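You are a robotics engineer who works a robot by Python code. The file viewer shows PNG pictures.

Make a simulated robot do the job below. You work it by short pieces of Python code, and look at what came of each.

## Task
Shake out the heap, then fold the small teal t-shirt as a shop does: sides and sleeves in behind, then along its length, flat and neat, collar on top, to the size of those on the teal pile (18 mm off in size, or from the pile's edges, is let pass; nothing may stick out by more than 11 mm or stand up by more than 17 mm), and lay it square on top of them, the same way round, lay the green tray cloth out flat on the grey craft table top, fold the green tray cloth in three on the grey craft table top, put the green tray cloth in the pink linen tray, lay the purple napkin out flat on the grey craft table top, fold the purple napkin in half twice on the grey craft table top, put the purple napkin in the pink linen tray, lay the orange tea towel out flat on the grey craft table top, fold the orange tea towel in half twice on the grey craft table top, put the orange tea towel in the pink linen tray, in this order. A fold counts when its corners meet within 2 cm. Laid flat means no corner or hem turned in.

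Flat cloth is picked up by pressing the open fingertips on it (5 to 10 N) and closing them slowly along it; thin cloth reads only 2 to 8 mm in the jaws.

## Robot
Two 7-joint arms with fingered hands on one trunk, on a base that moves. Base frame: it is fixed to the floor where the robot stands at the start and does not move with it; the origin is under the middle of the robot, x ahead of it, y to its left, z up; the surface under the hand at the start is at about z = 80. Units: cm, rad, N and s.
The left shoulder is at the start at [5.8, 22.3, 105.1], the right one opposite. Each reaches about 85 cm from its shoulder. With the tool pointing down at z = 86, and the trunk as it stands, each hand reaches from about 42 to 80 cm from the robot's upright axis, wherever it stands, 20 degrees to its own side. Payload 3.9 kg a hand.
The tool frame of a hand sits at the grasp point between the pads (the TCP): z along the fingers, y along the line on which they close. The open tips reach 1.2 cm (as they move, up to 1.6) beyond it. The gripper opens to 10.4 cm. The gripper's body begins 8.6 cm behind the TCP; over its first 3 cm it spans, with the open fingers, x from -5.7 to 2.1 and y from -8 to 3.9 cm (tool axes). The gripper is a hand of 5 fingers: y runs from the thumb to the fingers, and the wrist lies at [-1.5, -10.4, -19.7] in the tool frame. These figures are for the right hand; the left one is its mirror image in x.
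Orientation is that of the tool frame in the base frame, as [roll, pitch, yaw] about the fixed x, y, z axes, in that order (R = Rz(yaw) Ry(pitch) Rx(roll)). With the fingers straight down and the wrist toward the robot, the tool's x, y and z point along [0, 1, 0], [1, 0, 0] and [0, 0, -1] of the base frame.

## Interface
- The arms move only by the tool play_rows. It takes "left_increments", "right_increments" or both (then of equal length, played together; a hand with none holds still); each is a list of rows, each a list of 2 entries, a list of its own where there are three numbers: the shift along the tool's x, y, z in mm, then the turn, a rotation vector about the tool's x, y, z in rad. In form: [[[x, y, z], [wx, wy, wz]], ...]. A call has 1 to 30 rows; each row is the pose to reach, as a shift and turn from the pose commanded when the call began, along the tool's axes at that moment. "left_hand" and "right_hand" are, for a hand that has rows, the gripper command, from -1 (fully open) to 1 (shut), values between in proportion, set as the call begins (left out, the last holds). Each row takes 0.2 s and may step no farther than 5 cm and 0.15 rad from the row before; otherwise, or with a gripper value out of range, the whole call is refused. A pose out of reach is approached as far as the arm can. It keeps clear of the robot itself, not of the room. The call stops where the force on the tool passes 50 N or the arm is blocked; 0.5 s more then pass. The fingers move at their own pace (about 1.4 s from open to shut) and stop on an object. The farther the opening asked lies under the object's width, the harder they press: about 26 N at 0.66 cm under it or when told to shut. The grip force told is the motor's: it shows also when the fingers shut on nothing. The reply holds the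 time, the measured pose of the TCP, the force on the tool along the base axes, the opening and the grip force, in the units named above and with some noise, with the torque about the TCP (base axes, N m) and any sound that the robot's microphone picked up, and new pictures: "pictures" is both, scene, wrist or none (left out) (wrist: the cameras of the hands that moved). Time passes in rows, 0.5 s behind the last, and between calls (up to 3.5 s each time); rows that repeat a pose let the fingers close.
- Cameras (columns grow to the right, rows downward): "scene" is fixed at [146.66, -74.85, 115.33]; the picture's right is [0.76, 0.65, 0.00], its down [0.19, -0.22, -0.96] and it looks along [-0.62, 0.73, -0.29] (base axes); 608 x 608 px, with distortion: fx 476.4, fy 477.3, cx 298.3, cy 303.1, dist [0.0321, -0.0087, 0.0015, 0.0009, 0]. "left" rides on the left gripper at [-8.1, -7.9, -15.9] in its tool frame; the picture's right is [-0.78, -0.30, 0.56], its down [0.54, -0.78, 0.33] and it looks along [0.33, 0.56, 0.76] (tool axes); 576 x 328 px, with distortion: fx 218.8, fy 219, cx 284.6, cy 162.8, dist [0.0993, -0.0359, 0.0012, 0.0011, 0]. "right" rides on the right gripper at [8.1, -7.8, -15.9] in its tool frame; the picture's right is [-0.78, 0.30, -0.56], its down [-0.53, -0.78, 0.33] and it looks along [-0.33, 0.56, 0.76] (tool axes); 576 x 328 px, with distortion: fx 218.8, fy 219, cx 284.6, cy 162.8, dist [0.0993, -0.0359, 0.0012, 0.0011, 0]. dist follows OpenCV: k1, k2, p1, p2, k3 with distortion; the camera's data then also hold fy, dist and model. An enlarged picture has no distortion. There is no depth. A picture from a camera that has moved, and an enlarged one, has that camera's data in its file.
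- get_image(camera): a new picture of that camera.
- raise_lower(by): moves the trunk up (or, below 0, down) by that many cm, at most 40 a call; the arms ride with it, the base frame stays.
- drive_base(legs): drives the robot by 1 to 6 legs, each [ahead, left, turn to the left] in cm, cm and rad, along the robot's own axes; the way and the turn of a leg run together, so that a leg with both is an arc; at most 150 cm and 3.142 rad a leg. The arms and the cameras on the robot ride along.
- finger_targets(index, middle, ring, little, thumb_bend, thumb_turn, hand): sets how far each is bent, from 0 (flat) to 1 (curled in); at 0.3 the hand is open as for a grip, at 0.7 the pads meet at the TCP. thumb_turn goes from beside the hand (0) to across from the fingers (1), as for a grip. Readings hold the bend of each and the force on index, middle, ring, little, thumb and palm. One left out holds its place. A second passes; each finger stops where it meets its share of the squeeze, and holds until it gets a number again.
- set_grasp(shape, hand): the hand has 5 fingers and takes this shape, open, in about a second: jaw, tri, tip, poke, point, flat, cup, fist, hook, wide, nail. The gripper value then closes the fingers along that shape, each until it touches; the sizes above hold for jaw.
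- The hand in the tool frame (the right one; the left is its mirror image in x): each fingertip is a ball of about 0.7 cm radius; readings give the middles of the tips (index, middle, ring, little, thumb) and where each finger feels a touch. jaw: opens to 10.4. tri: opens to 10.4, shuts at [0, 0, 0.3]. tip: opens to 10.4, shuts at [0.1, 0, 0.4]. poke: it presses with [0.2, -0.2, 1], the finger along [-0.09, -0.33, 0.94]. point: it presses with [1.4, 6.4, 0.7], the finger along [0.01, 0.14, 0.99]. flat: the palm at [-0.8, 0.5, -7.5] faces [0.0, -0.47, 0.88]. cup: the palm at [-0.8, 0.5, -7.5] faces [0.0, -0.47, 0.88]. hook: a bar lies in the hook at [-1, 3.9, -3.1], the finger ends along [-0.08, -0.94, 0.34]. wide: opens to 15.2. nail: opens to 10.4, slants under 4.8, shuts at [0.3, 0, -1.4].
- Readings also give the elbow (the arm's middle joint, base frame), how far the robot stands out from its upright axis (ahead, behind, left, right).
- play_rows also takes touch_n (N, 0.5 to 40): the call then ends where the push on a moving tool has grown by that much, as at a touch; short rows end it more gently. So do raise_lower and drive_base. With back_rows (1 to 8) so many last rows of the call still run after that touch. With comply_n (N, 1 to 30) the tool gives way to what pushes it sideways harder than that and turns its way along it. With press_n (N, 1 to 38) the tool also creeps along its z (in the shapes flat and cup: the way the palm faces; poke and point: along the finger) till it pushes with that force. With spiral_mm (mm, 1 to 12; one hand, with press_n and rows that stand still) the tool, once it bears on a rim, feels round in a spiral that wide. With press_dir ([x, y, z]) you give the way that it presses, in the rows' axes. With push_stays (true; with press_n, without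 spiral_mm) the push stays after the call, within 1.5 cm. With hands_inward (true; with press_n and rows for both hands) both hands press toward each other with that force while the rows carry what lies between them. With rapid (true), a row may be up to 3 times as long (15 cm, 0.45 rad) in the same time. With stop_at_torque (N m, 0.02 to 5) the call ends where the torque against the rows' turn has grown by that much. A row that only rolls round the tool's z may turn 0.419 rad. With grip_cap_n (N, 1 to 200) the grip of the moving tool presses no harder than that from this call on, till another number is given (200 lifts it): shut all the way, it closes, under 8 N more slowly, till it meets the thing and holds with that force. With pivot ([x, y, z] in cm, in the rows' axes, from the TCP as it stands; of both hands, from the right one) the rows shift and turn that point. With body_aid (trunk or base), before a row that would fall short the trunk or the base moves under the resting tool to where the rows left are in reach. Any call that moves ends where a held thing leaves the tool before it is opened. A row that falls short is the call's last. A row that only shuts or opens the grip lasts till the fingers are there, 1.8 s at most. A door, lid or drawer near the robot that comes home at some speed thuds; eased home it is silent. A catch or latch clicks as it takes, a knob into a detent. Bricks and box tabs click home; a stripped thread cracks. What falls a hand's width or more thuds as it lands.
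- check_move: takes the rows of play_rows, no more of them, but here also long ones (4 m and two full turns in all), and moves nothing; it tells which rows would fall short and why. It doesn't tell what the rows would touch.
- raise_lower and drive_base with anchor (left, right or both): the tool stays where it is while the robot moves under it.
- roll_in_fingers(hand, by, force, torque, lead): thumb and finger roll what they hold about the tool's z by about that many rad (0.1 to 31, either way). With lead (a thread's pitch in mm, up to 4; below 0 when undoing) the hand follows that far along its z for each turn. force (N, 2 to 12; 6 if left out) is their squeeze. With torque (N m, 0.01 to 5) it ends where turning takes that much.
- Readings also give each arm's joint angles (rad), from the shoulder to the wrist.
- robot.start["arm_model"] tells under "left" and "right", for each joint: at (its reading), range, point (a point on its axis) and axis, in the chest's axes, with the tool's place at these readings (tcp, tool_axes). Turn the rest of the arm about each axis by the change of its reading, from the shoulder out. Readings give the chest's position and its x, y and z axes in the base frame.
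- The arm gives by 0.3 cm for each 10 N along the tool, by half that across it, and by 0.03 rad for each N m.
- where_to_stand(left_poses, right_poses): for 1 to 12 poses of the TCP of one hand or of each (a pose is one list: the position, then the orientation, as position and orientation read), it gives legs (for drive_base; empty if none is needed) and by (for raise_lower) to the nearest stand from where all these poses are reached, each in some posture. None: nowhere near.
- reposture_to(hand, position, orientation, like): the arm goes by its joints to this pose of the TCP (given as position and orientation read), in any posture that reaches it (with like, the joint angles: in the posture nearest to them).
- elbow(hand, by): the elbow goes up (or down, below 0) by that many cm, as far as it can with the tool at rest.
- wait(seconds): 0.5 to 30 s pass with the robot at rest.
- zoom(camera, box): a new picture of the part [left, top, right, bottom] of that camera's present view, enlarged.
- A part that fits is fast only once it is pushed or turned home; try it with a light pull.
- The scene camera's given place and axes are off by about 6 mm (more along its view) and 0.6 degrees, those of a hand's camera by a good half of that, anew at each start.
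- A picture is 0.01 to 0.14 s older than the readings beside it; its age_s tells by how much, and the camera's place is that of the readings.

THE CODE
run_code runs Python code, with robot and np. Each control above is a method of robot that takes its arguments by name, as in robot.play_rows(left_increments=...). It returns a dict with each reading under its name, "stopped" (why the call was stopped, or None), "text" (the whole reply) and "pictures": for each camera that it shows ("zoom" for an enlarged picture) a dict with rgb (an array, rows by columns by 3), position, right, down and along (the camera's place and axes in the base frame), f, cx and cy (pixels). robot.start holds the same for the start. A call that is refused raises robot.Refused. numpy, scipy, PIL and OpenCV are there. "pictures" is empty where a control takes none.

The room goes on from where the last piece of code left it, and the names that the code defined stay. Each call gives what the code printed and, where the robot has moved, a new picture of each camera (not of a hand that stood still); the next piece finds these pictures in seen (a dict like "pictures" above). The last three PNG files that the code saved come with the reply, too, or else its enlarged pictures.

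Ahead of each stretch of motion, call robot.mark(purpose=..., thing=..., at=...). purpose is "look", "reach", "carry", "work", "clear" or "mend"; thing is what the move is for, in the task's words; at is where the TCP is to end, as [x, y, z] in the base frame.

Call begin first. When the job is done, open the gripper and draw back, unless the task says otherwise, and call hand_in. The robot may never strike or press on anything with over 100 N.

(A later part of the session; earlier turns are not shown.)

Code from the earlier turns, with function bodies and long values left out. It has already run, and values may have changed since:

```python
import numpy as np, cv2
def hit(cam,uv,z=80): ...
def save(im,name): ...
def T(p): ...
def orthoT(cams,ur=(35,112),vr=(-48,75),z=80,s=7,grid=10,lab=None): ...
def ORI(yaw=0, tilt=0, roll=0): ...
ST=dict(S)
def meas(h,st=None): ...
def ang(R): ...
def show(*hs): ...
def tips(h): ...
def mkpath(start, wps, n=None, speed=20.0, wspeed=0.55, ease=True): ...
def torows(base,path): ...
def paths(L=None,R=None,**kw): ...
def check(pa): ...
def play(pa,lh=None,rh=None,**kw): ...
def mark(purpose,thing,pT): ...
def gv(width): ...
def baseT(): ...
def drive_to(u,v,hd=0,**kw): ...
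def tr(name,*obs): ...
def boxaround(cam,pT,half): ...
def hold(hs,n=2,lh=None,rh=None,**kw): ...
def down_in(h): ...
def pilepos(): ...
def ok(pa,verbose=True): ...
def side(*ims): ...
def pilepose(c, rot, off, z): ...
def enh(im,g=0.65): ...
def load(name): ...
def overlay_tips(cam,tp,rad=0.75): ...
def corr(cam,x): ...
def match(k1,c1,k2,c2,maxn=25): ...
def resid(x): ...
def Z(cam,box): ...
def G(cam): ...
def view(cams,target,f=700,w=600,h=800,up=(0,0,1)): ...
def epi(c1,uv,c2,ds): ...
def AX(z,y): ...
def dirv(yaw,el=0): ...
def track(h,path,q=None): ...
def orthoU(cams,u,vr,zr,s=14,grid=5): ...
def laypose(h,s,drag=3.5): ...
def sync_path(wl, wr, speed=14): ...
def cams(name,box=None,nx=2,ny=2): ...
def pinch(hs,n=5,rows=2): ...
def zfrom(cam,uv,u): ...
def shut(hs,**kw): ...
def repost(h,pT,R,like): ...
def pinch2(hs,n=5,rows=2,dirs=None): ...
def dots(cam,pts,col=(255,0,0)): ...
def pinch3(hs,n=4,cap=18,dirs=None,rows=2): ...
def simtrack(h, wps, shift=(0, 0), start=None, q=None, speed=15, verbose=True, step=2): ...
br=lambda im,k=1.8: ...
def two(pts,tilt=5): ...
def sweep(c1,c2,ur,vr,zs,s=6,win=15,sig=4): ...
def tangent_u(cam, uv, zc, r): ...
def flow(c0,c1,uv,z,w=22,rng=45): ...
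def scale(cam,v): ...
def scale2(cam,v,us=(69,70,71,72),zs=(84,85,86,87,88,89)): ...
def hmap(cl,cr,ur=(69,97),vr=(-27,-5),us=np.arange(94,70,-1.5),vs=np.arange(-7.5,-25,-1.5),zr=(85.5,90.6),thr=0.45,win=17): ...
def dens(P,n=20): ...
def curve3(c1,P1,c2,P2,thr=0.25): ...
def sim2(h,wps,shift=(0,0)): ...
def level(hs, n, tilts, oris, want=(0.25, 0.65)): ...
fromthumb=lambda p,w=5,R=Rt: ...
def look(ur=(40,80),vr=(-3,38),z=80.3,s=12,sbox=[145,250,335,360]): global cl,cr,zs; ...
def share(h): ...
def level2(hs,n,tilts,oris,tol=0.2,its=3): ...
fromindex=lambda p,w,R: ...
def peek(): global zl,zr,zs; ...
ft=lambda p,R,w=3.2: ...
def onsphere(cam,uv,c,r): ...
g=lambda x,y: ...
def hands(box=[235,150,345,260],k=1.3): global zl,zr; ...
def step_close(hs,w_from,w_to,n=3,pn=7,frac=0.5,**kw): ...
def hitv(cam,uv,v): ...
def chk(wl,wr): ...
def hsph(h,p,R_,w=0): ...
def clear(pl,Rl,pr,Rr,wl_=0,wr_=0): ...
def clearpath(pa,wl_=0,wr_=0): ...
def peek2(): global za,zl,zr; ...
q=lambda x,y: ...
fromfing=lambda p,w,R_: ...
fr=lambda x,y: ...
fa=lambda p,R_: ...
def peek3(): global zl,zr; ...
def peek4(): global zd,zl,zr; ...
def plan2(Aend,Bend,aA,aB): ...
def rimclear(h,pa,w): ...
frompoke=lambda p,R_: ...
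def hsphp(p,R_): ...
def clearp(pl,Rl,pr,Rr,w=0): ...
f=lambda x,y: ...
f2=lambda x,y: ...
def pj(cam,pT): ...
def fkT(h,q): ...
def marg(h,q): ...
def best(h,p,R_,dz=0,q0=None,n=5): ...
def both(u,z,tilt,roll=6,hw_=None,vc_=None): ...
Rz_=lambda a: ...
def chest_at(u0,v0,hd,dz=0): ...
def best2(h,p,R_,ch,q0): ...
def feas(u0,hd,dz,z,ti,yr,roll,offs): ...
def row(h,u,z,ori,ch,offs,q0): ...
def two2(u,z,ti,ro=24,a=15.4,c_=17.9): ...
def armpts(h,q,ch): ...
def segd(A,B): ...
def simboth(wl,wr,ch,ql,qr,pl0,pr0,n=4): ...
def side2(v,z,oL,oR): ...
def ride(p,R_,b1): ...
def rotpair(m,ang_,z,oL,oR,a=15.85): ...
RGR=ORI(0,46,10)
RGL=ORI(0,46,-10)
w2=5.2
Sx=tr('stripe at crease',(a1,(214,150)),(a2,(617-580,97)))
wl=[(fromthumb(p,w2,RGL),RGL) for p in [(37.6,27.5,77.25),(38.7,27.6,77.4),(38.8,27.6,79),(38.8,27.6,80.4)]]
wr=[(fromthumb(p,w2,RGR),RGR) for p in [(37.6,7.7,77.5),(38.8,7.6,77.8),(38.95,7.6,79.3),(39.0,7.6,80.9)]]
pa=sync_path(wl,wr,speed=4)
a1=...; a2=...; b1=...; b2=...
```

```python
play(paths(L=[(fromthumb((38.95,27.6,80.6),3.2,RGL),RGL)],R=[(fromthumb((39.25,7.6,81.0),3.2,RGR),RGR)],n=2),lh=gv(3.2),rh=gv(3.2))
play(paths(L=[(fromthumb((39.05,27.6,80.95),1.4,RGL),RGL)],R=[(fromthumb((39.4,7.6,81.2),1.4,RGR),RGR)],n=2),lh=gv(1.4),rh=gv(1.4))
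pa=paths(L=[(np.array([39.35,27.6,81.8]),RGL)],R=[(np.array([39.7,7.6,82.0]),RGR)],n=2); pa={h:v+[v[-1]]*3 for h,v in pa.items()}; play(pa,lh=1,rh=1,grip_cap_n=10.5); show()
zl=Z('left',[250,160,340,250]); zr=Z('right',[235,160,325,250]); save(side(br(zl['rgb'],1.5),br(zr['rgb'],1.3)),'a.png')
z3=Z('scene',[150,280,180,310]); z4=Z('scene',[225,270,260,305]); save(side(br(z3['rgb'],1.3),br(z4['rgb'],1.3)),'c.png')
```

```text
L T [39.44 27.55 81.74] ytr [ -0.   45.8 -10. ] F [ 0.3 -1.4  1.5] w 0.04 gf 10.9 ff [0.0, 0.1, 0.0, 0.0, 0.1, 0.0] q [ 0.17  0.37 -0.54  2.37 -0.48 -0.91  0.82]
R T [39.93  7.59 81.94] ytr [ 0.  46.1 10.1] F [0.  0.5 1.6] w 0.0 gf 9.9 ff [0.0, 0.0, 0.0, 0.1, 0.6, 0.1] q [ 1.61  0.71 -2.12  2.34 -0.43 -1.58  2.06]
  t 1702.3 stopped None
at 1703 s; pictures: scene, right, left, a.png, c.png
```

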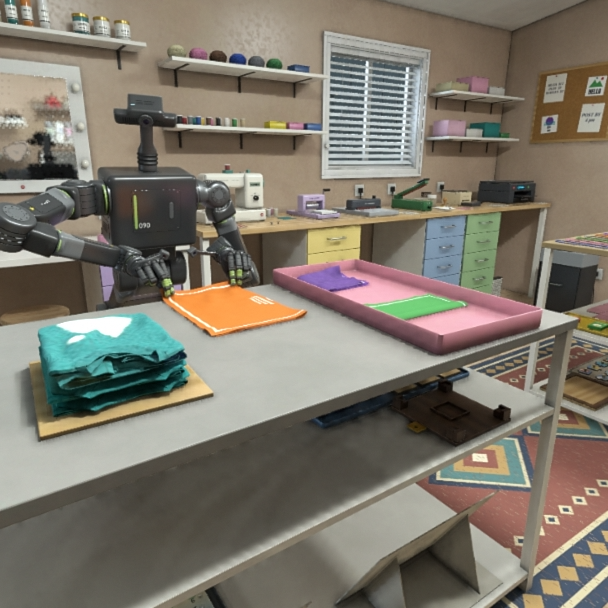

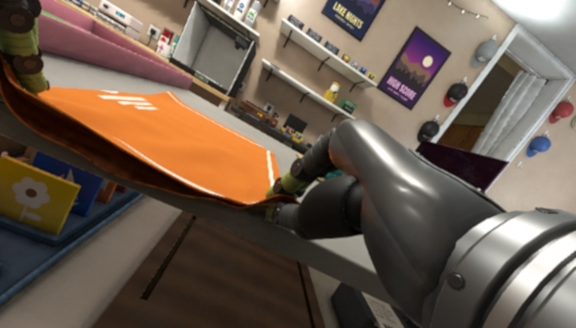

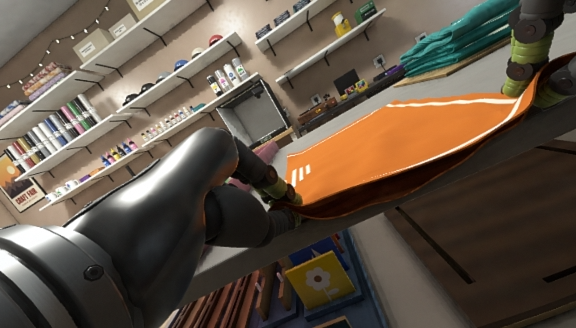

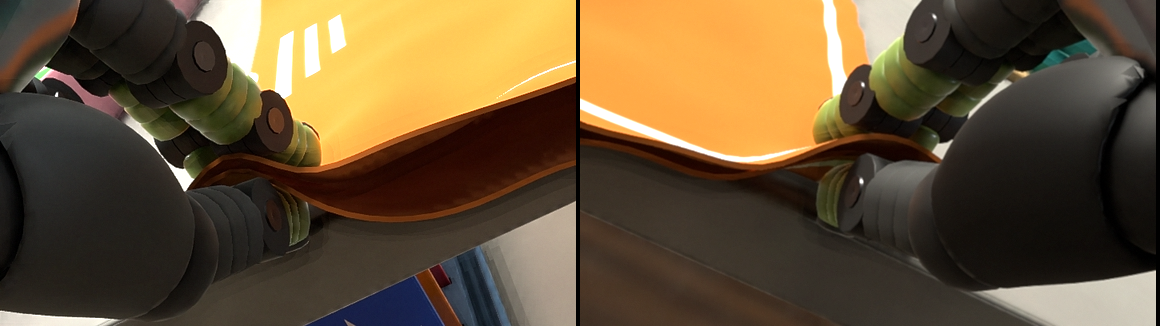

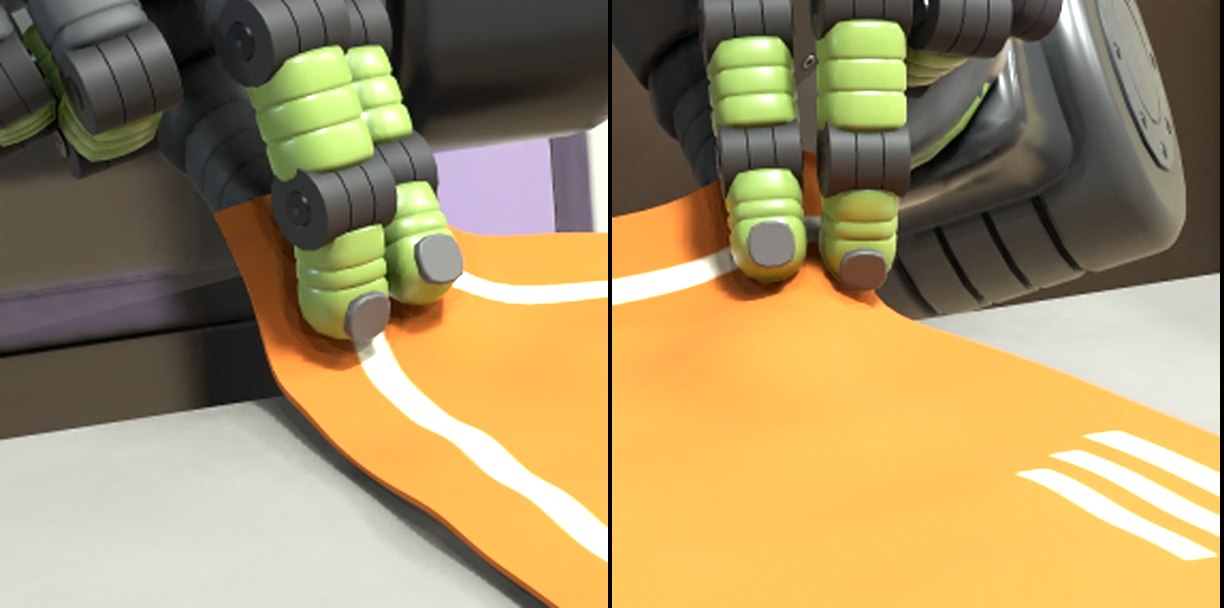

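```python
vL=27.7; vR=7.5
def two3(u,z,ti,du=0.3,ro=10): return (np.array([u-du/2,vL,z]),ORI(0,ti,-ro)),(np.array([u+du/2,vR,z]),ORI(0,ti,ro))
wp=[two3(38.8,86,28),two3(36.3,91,12),two3(34,95.5,2)]
wl=[w[0] for w in wp]; wr=[w[1] for w in wp]
print(sim2('left',wl)); print(sim2('right',wr))
pa=sync_path(wl,wr,speed=7); clearpath(pa)
if ok(pa):
    mark('work','orange tea towel',wr[-1][0])
    play(pa); show(); print(np.round(T(np.array(ST['left_elbow']))),np.round(T(np.array(ST['right_elbow']))))
    zs=Z('scene',[120,190,320,370]); save(zs['rgb'],'c.png'); save(orthoT([zs],(35,70),(0,36),80.4,s=14,grid=5),'b.png')
```

```text
(np.float64(0.0), array([ 0.23,  0.24, -0.76,  2.34, -0.38, -1.99,  0.63]), array([ 1.4 ,  0.6 , -0.44,  2.45,  1.02, -1.02,  1.35]), array([ 1.4 ,  0.6 , -0.76,  2.34,  1.02, -1.99,  1.35]), array([24., 57., 96.]))
(np.float64(0.0), array([ 1.65,  0.72, -2.09,  2.32, -0.32, -1.55,  1.62]), array([ 2.18,  0.81, -1.64,  2.43,  1.27, -1.34,  2.04]), array([ 2.18,  0.81, -1.64,  2.32,  1.27, -1.36,  1.62]), array([ 19., -27., 114.]))
clearance (5.0, 21, 21) row 0 of 12
OK
L T [33.85 27.78 95.74] ytr [ -0.1   1.9 -10.1] F [ 0.  -0.4  0.3] w 0.04 gf 10.7 ff [0.0, 0.0, 0.1, 0.1, 0.1, 0.1] q [ 1.4   0.59 -0.74  2.34  1.02 -2.01  1.35]
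R T [34.25  7.46 95.39] ytr [-0.1  1.8 10. ] F [ 0.2 -0.2  0.7] w 0.0 gf 11.1 ff [0.1, 0.1, 0.0, 0.1, 0.0, 0.1] q [ 2.21  0.81 -1.67  2.32  1.28 -1.35  1.63]
  t 1705.6 stopped None
[24. 57. 96.] [ 18. -27. 115.]
at 1706 s; pictures: scene, right, left, c.png, b.png
```

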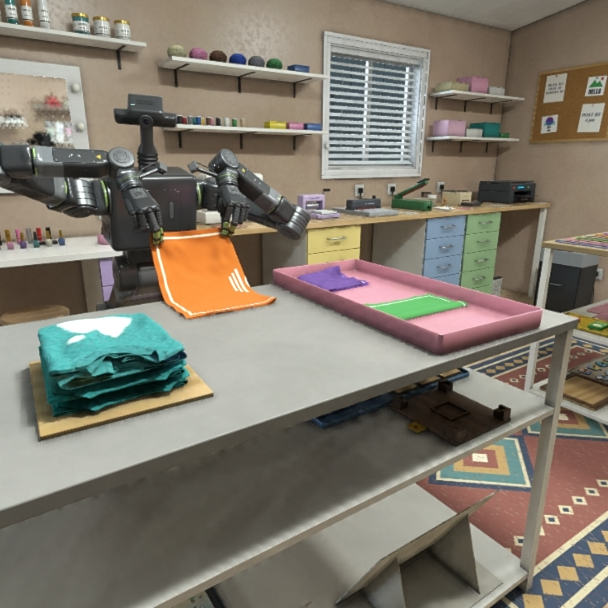

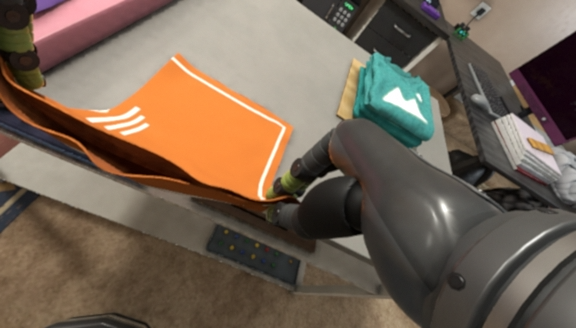

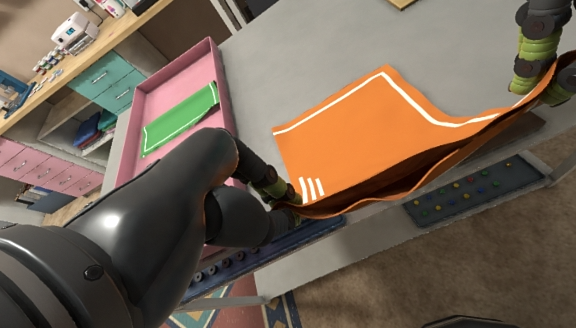

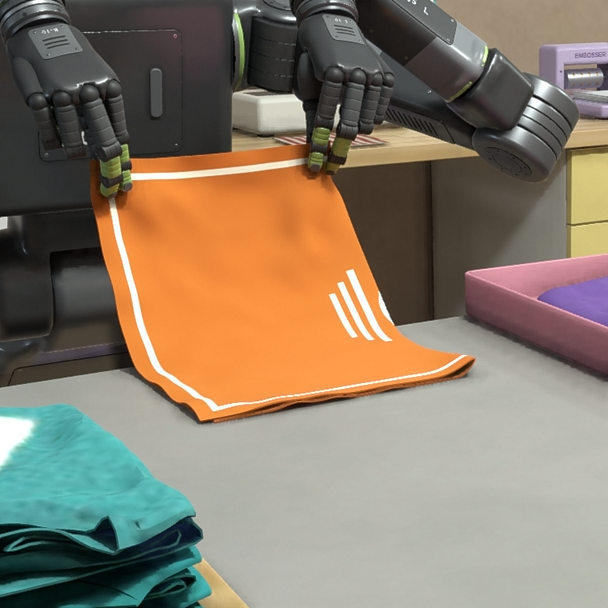

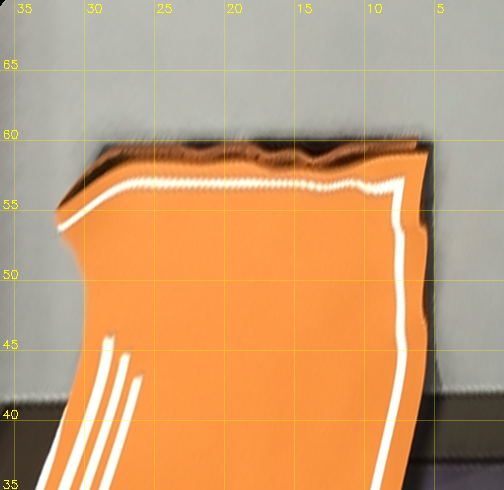

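```python
s1=Z('scene',[172,302,202,332]); s2=Z('scene',[255,285,285,315]); r1=Z('right',[270,110,310,140]); r2=Z('right',[158,42,198,72]); l1=Z('left',[368,52,408,82]); l2=Z('left',[255,115,295,145])
save(side(br(s1['rgb'],1.2),br(s2['rgb'],1.2)),'a.png'); save(np.concatenate([side(r1['rgb'],r2['rgb']),side(l1['rgb'],l2['rgb'])],0),'b.png')
zl=Z('left',[250,160,340,250]); zr=Z('right',[235,160,325,250]); l3=Z('left',[516,30,576,110]); r3=Z('right',[0,20,70,130]); save(np.concatenate([side(br(zl['rgb'],1.5),br(zr['rgb'],1.3)),side(br(r3['rgb'],1.3),br(l3['rgb'],1.4))],0),'c.png')
```

```text
at 1706 s; pictures: a.png, b.png, c.png
```

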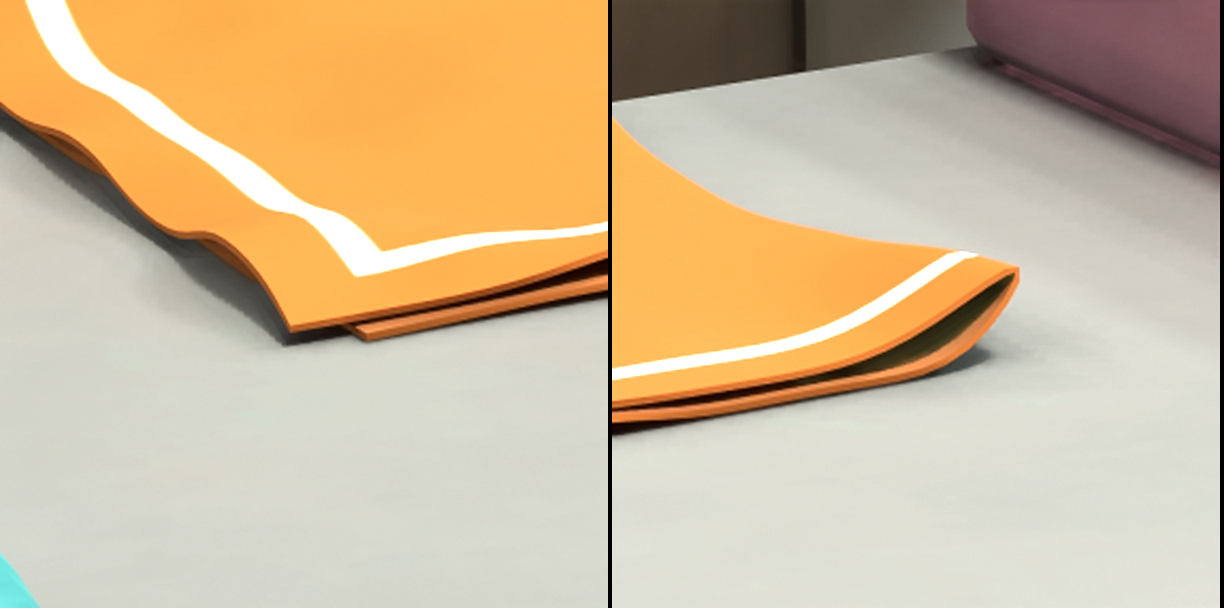

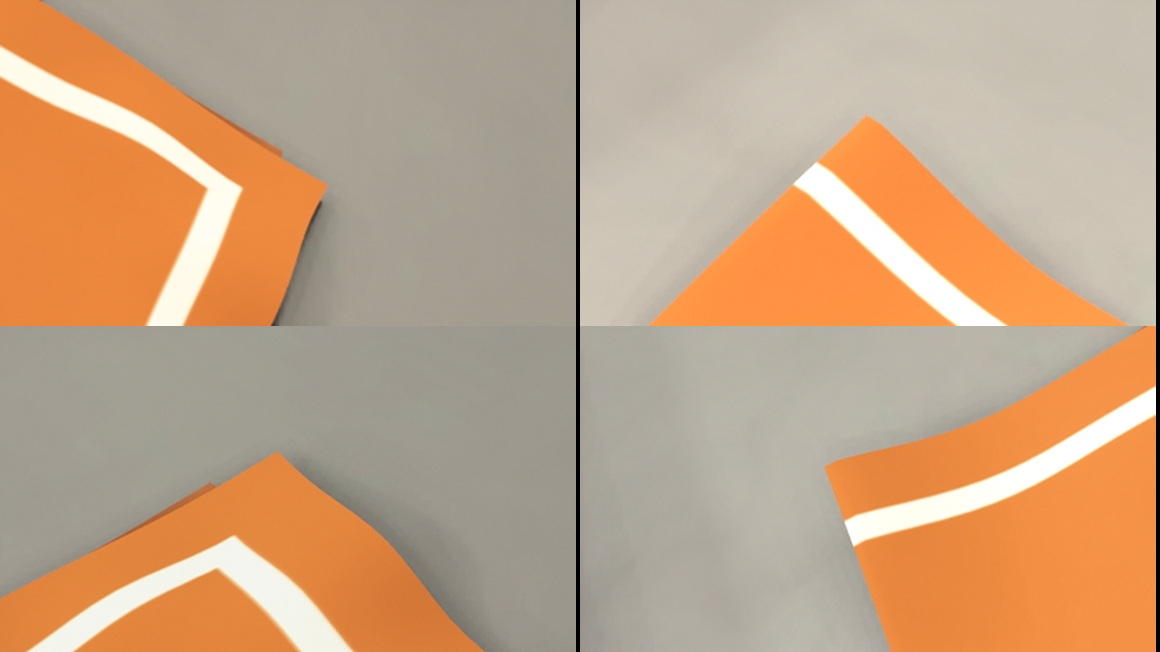

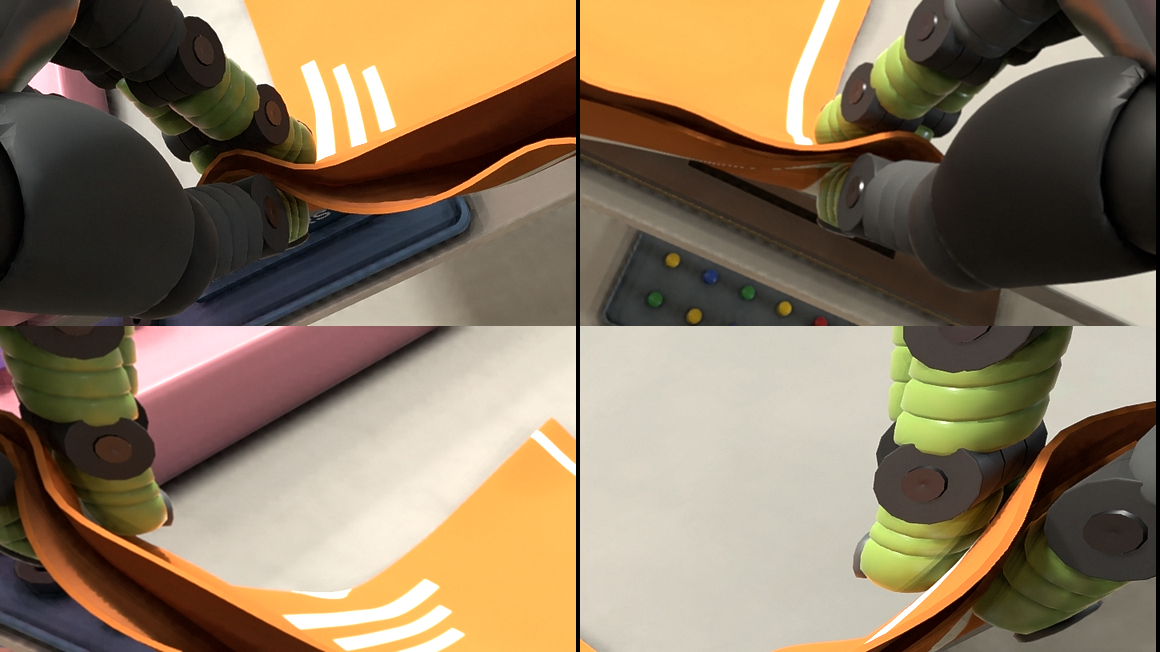

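```python
F1=tr('far top C1',(s1,(291,329)),(r1,(328,186)),(l1,(279,452-326))); F3=tr('far bottom C3',(s1,(366,337)),(r1,(282,149)),(l1,(211,484-326))); FK=tr('far crease',(s2,(1018-612,268)),(r2,(867-580,116)),(l2,(825-580,466-326)))
wp=[two3(40,96.2,-4),two3(47,93.5,-11),two3(52.5,87.5,-16)]
wl=[w[0] for w in wp]; wr=[w[1] for w in wp]
print(sim2('left',wl)); print(sim2('right',wr))
pa=sync_path(wl,wr,speed=8); clearpath(pa)
if ok(pa):
    mark('work','orange tea towel',wr[-1][0])
    play(pa); show()
    zs=Z('scene',[140,220,320,370]); save(zs['rgb'],'c.png')
    zl=Z('left',[245,130,375,250]); zr=Z('right',[205,130,335,250]); save(side(br(zl['rgb'],1.3),br(zr['rgb'],1.2)),'a.png')
    s1=Z('scene',[162,268,212,328]); s2=Z('scene',[240,258,290,312]); save(side(br(s1['rgb'],1.2),br(s2['rgb'],1.2)),'b.png')
```

```text
far top C1 [58.66  5.5  80.21] [0.12 0.05 0.12]
far bottom C3 [59.05  6.53 80.02] [0.09 0.07 0.13]
far crease [58.45 29.99 81.47] [0.1  0.05 0.13]
(np.float64(0.0), array([ 1.41,  0.39, -0.88,  1.38,  0.98, -1.97,  0.82]), array([ 1.46,  0.58, -0.76,  2.25,  1.03, -1.67,  1.3 ]), array([ 1.44,  0.39, -0.88,  1.38,  0.98, -1.67,  0.82]), array([27., 51., 96.]))
(np.float64(0.0), array([ 1.92,  0.49, -1.71,  1.35,  1.32, -1.33,  0.96]), array([ 2.2 ,  0.79, -1.67,  2.23,  1.54, -1.2 ,  1.56]), array([ 1.92,  0.49, -1.71,  1.35,  1.54, -1.2 ,  0.96]), array([ 26., -19., 109.]))
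clearance (5.2, 21, 21) row 0 of 15
OK
L T [52.33 27.62 87.63] ytr [ -0.3 -15.8 -10.2] F [ 0.3  0.3 -0.5] w 0.04 gf 10.5 ff [0.0, 0.0, 0.1, 0.0, 0.1, 0.0] q [ 1.54  0.47 -1.08  1.41  1.13 -1.56  0.9 ]
R T [52.82  7.5  87.52] ytr [  0.1 -15.9  10.2] F [ 0.4 -0.6 -1.3] w 0.0 gf 10.3 ff [0.0, 0.0, 0.0, 0.0, 0.1, 0.0] q [ 1.92  0.5  -1.7   1.37  1.53 -1.2   0.97]
  t 1709.4 stopped None
at 1709 s; pictures: scene, right, left, c.png, a.png, b.png
```

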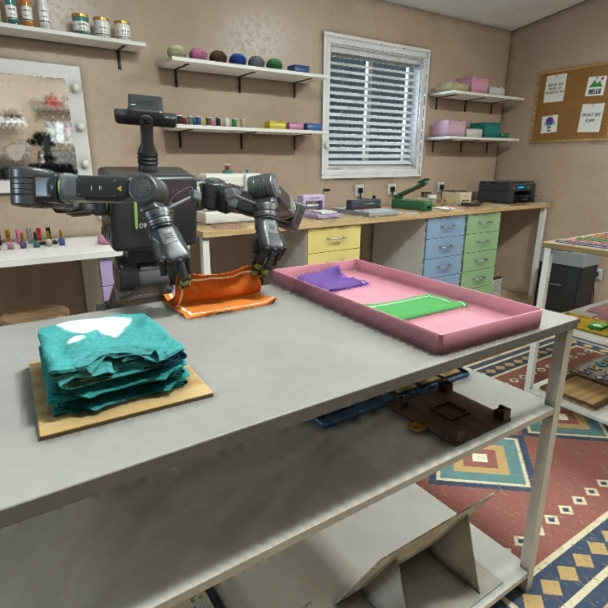

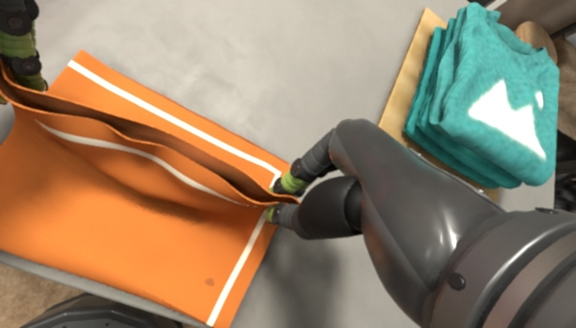

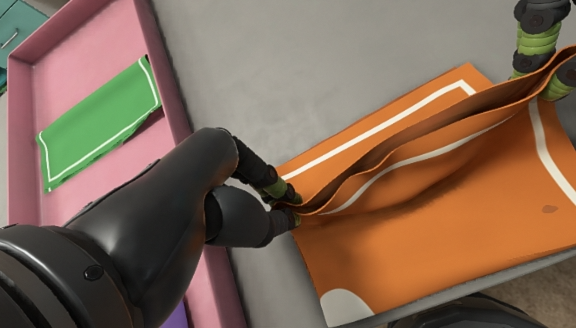

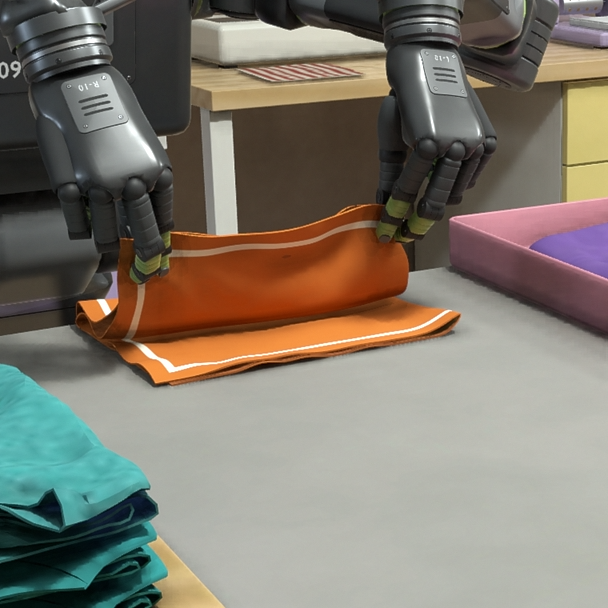

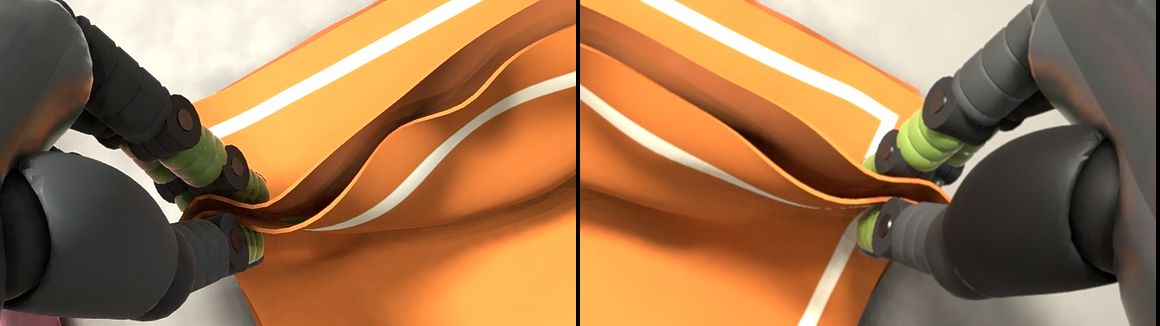

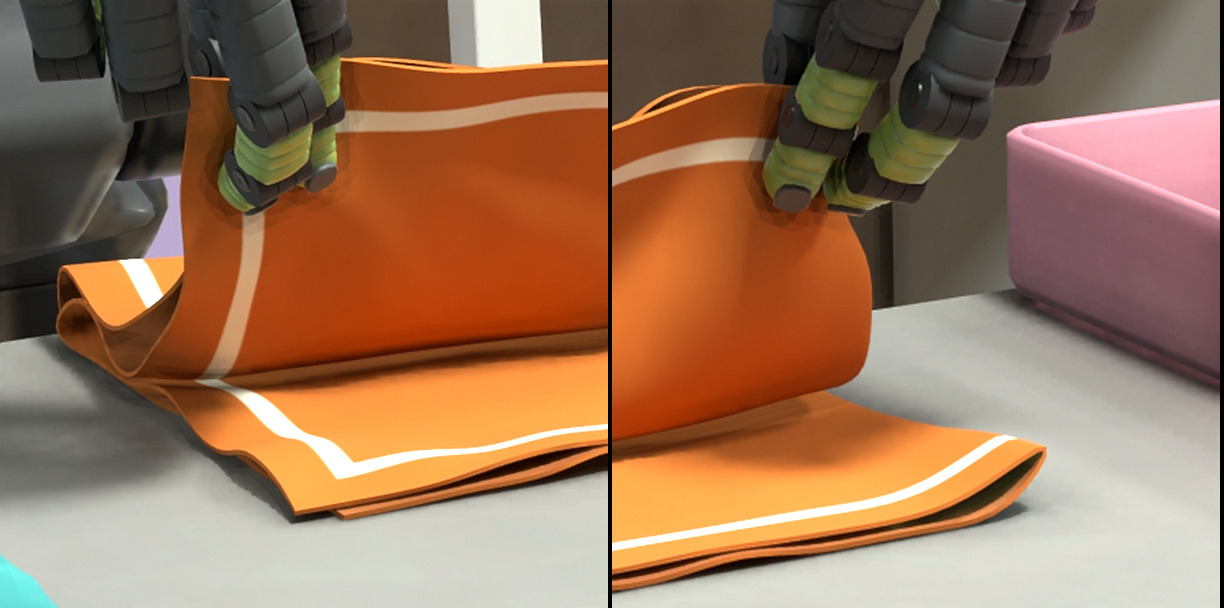

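```python
tR=tr('C2 tip',(s1,(190,77)),(zr,(950-580,201))); print('rel',np.round(tR-T(meas('right')[0]),1))
print('side edge',[np.round(zfrom(s1,(183,230),u),1).tolist() for u in (52.2,52.8)])
cl=G('left'); cr=G('right')
print('C2/C0 in left cam'); l3=Z('left',[520,25,576,95]); r3=Z('right',[0,40,60,110]); save(side(br(l3['rgb'],1.4),br(r3['rgb'],1.3)),'a.png')
print('crease R',np.round(T(hit(s1,(58,320),81)),1),'crease L',np.round(T(hit(cl,(330,326),81)),1),np.round(T(hit(cr,(20,262),81)),1))
for u in (51.8,52.3): print('left top edge',np.round(zfrom(zl,(180,220),u),1),np.round(zfrom(s2,(790-612,85),u),1))
```

```text
C2 tip [53.12  6.02 89.22] [0.33 0.33]
rel [ 0.3 -1.5  1.7]
side edge [[52.2, 5.5, 85.4], [52.8, 5.4, 85.6]]
C2/C0 in left cam
crease R [42.9  5.1 81. ] crease L [41.2 30.  81. ] [40.7 23.1 81. ]
left top edge [51.8 27.  92.6] [51.8 27.2 89.1]
left top edge [52.3 28.1 89.6] [52.3 26.9 89.2]
at 1709 s; pictures: a.png
```

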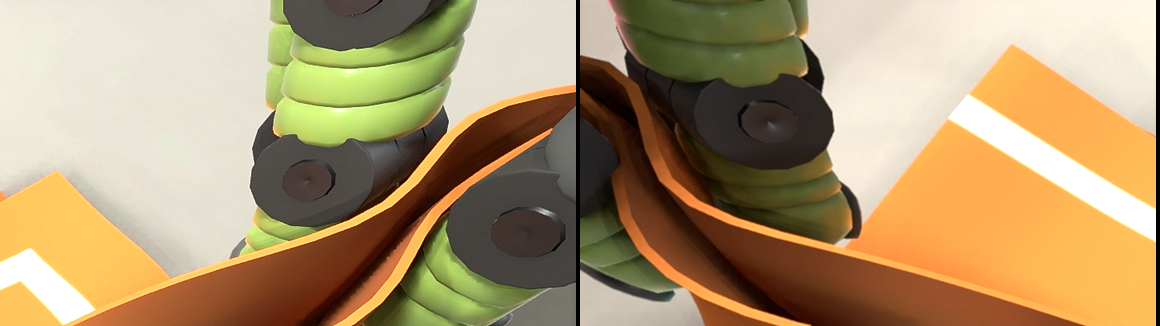

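```python
vL=27.85; vR=7.45
wp=[two3(54.7,84.6,-18,du=0.2),two3(55.7,82.65,-18,du=0.2)]
wl=[w[0] for w in wp]; wr=[w[1] for w in wp]
pa=sync_path(wl,wr,speed=4.5)
if ok(pa):
    mark('work','orange tea towel',wr[-1][0])
    play(pa); show()
    zs=Z('scene',[140,220,320,370]); save(zs['rgb'],'c.png')
    zl=Z('left',[245,130,375,250]); zr=Z('right',[205,130,335,250]); save(side(br(zl['rgb'],1.3),br(zr['rgb'],1.2)),'a.png')
    s1=Z('scene',[158,282,208,328]); s2=Z('scene',[240,268,290,312]); save(side(br(s1['rgb'],1.2),br(s2['rgb'],1.2)),'b.png')
```

```text
OK
L T [55.64 27.88 82.78] ytr [ -0.  -18.1  -9.6] F [-0.3  0.2  0.1] w 0.04 gf 10.4 ff [0.0, 0.0, 0.0, 0.1, 0.0, 0.0] q [ 1.5   0.39 -1.1   1.18  1.1  -1.47  0.77]
R T [56.01  7.45 82.55] ytr [  0.1 -17.9  10.1] F [ 0.6 -0.1 -0.1] w 0.0 gf 10.7 ff [0.0, 0.0, 0.1, 0.0, 0.0, 0.0] q [ 1.83  0.4  -1.72  1.15  1.55 -1.14  0.84]
  t 1711.7 stopped None
at 1712 s; pictures: scene, right, left, c.png, a.png, b.png
```

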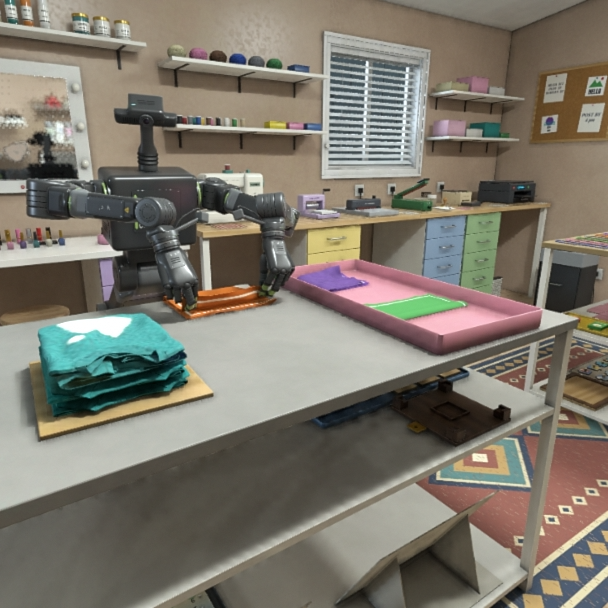

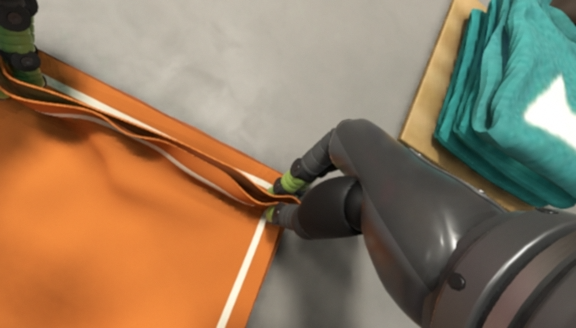

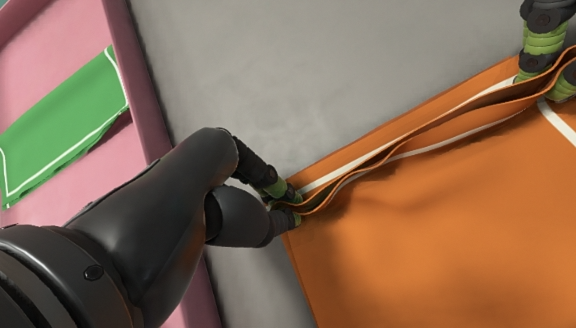

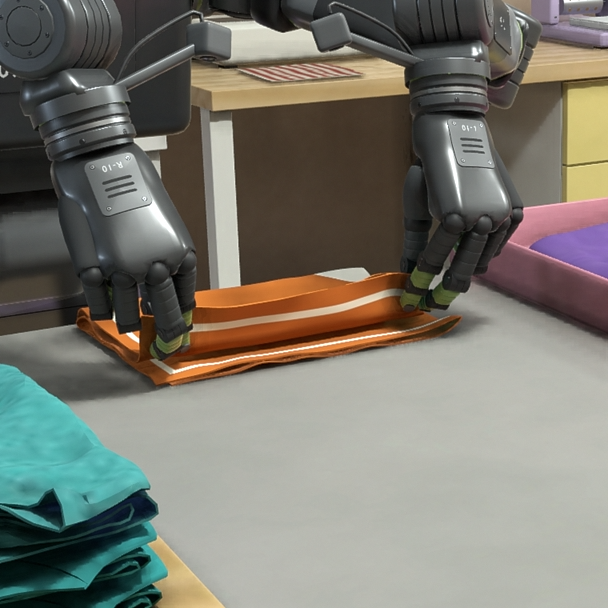

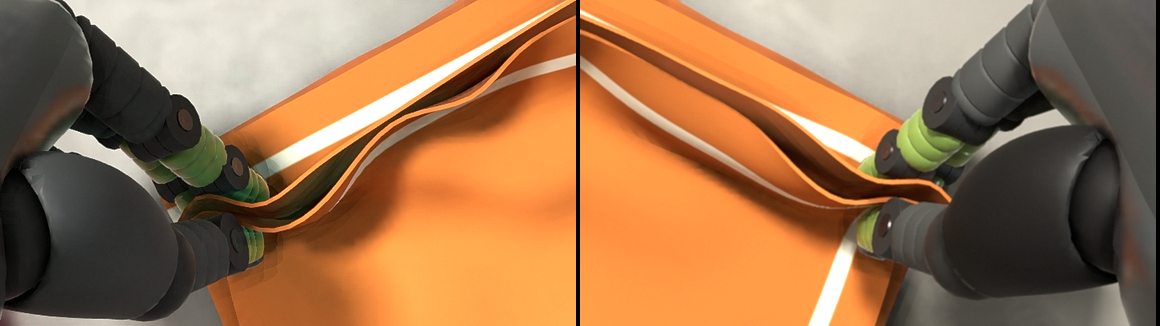

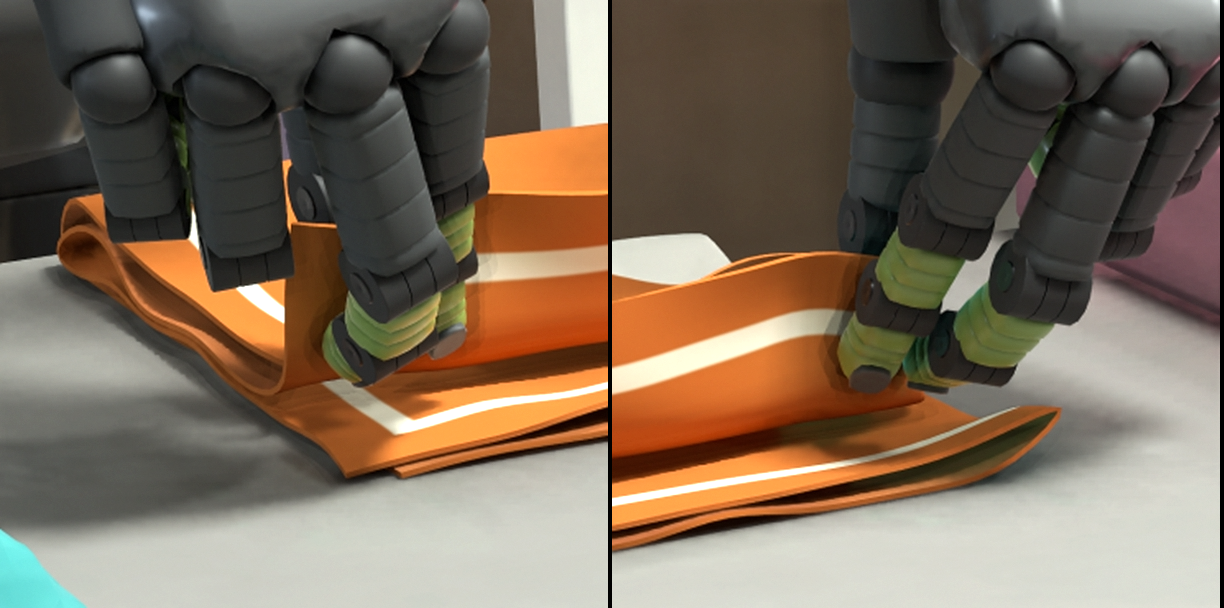

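```python
mark('clear','orange tea towel',(60,7.4,89))
wp=[two3(57.4,83.1,-11,du=0.2)]
play(paths(L=[wp[0][0]],R=[wp[0][1]],n=3),lh=gv(2.2),rh=gv(2.2))
wp=[two3(58.8,83.0,-3,du=0.2),two3(60.1,83.1,3,du=0.2),two3(60.8,84.6,4,du=0.2),two3(58.5,89.5,6,du=0.2)]
wl=[w[0] for w in wp]; wr=[w[1] for w in wp]
pa=sync_path(wl,wr,speed=5.5); clearpath(pa,2.2,2.2)
if ok(pa):
    play(pa); show()
    zs=Z('scene',[140,220,320,370]); save(zs['rgb'],'c.png')
    zl=Z('left',[275,170,405,300]); zr=Z('right',[185,170,315,300]); save(side(br(zl['rgb'],1.3),br(zr['rgb'],1.2)),'a.png')
    s1=Z('scene',[158,287,203,328]); s2=Z('scene',[240,272,290,312]); save(side(br(s1['rgb'],1.2),br(s2['rgb'],1.2)),'b.png')
```

```text
clearance (5.4, 21, 21) row 0 of 10
OK
L T [58.33 27.68 89.73] ytr [ 0.1  5.7 -9.8] F [ 1.  -1.3  0.1] w 2.16 gf 0.0 ff [0.0, 0.0, 0.0, 0.0, 0.0, 0.0] q [ 1.53  0.51 -1.11  1.49  0.85 -1.3   0.94]
R T [58.79  7.27 89.52] ytr [0.  6.1 9.9] F [-0.7  0.7  0. ] w 2.21 gf 0.1 ff [0.0, 0.0, 0.1, 0.1, 0.1, 0.0] q [ 1.94  0.53 -1.75  1.46  1.16 -0.95  1.16]
  t 1716.3 stopped None
at 1716 s; pictures: scene, right, left, c.png, a.png, b.png
```

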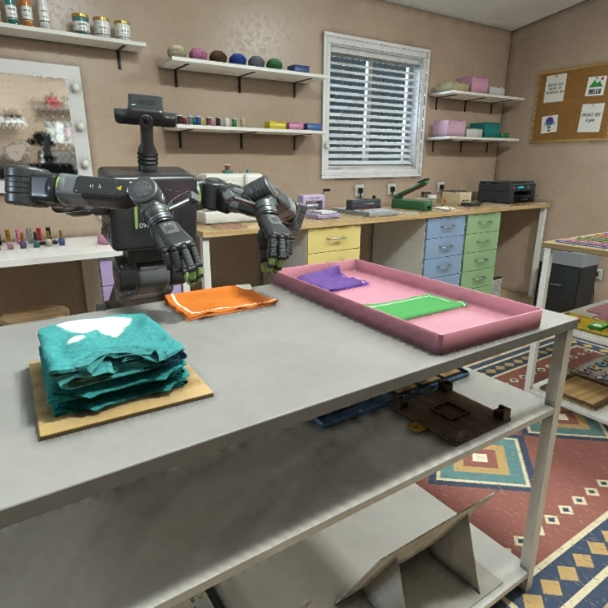

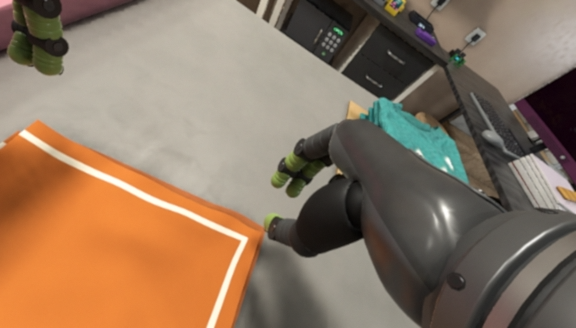

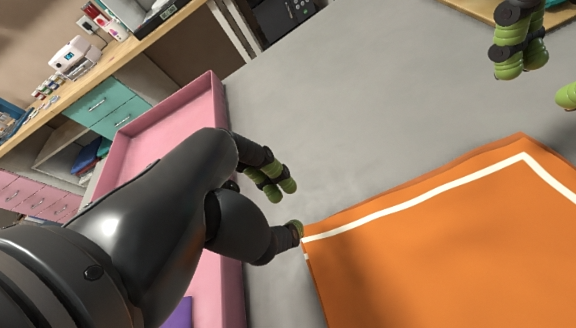

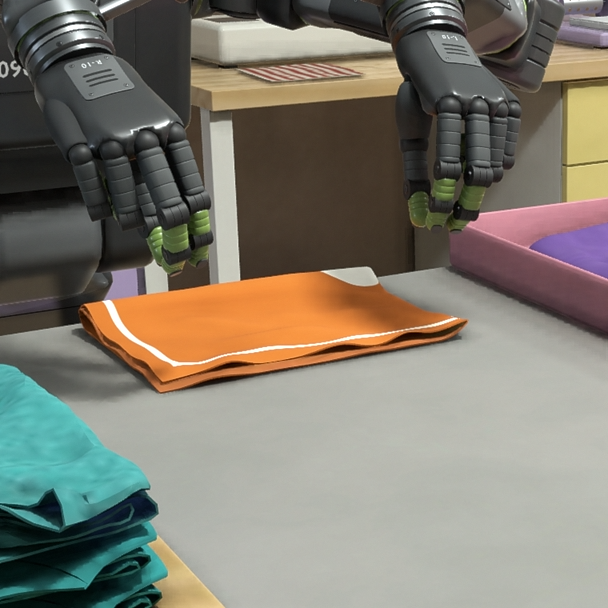

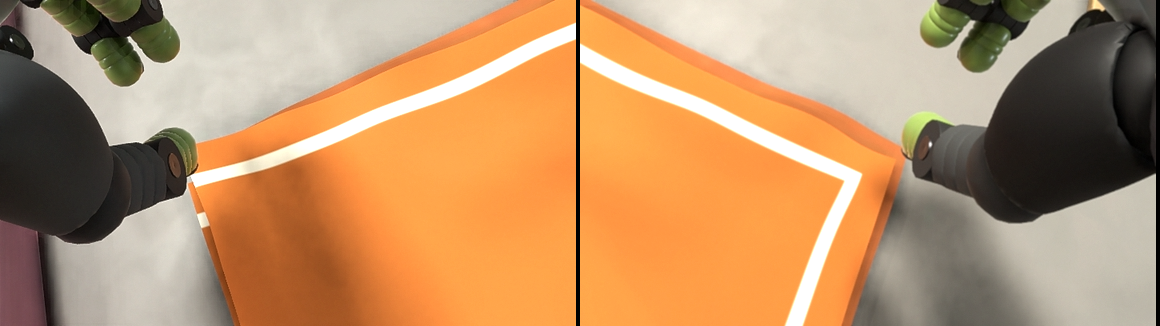

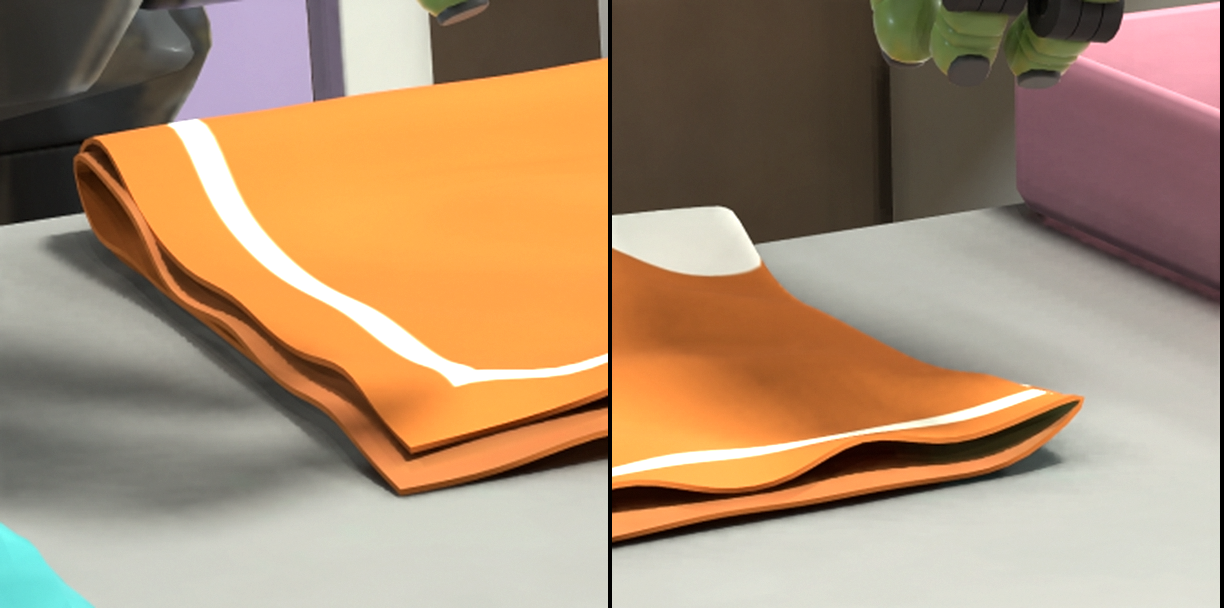

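```python
r1=Z('right',[240,215,280,250]); l1=Z('left',[502,120,542,150]); save(side(br(r1['rgb'],1.3),br(l1['rgb'],1.3)),'a.png')
s3=Z('scene',[175,303,197,325]); save(br(s3['rgb'],1.5),'b.png')
```

```text
at 1716 s; pictures: a.png, b.png
```

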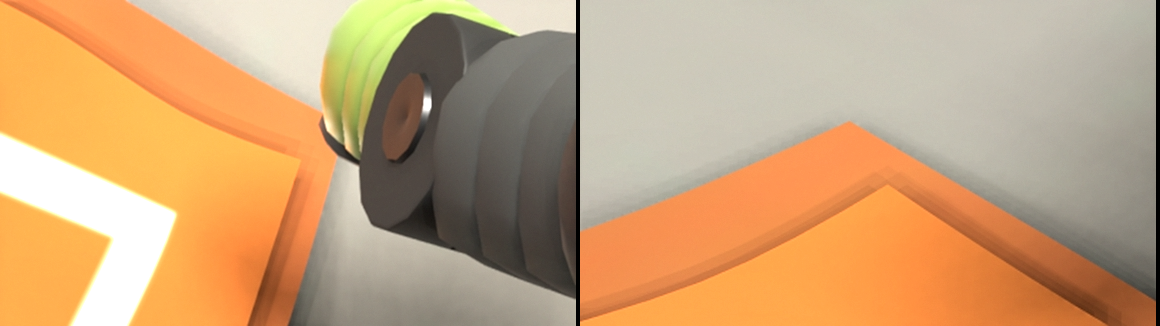

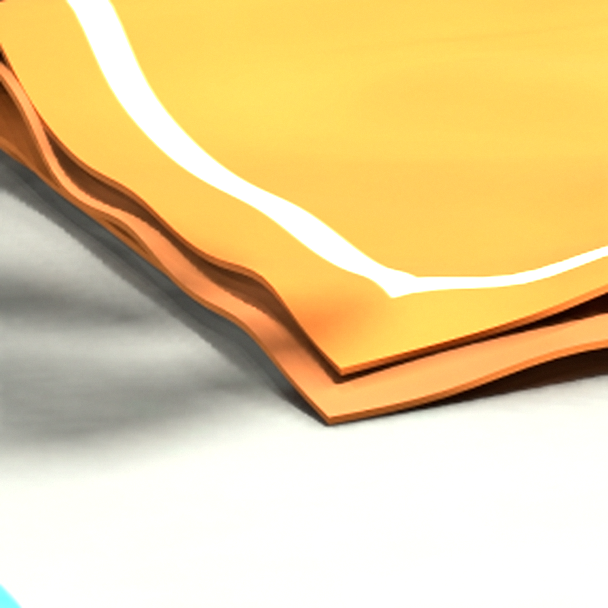

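```python
T0=tr('C0 (top)',(s3,(342,372)),(r1,(301,158)),(l1,(888-580,184))); T2=tr('C2 (second)',(s3,(329,421)),(l1,(851-580,121)))
P4={'C0':T0,'C2':T2,'C1':F1,'C3':F3}
for a in P4:
    print(a,[round(float(np.linalg.norm(P4[a]-P4[b])),2) for b in P4])
print(pj(s3,F1),pj(s3,F3))
```

```text
C0 (top) [59.38  5.86 80.44] [0.06 0.11 0.12]
C2 (second) [60.12  5.37 79.99] [0.05 0.05]
C0 [0.0, 1.0, 0.83, 0.86]
C2 [1.0, 0.0, 1.49, 1.59]
C1 [0.83, 1.49, 0.0, 1.12]
C3 [0.86, 1.59, 1.12, 0.0]
[297.7 376.7] [375.  384.5]
at 1716 s; pictures: none, as the robot has not moved
```

```python
print([np.round(hitv(s1,(76,165),v),1).tolist() for v in (5.0,5.3,5.6)])
print([np.round(hitv(s2,(725-612,210),v),1).tolist() for v in (29.5,30,30.5)])
zt=Z('scene',[265,240,545,370]); cl=G('left')
save(side(orthoT([zt],(38,100),(35,74),81,s=10,grid=5),br(orthoT([cl],(38,100),(35,74),81,s=10,grid=5),1.2)),'a.png'); save(zt['rgb'],'b.png')
```

```text
[[44.3, 5.0, 82.0], [43.3, 5.3, 81.7], [42.3, 5.6, 81.4]]
[[44.3, 29.5, 82.1], [43.3, 30.0, 81.8], [42.3, 30.5, 81.6]]
at 1716 s; pictures: a.png, b.png
```

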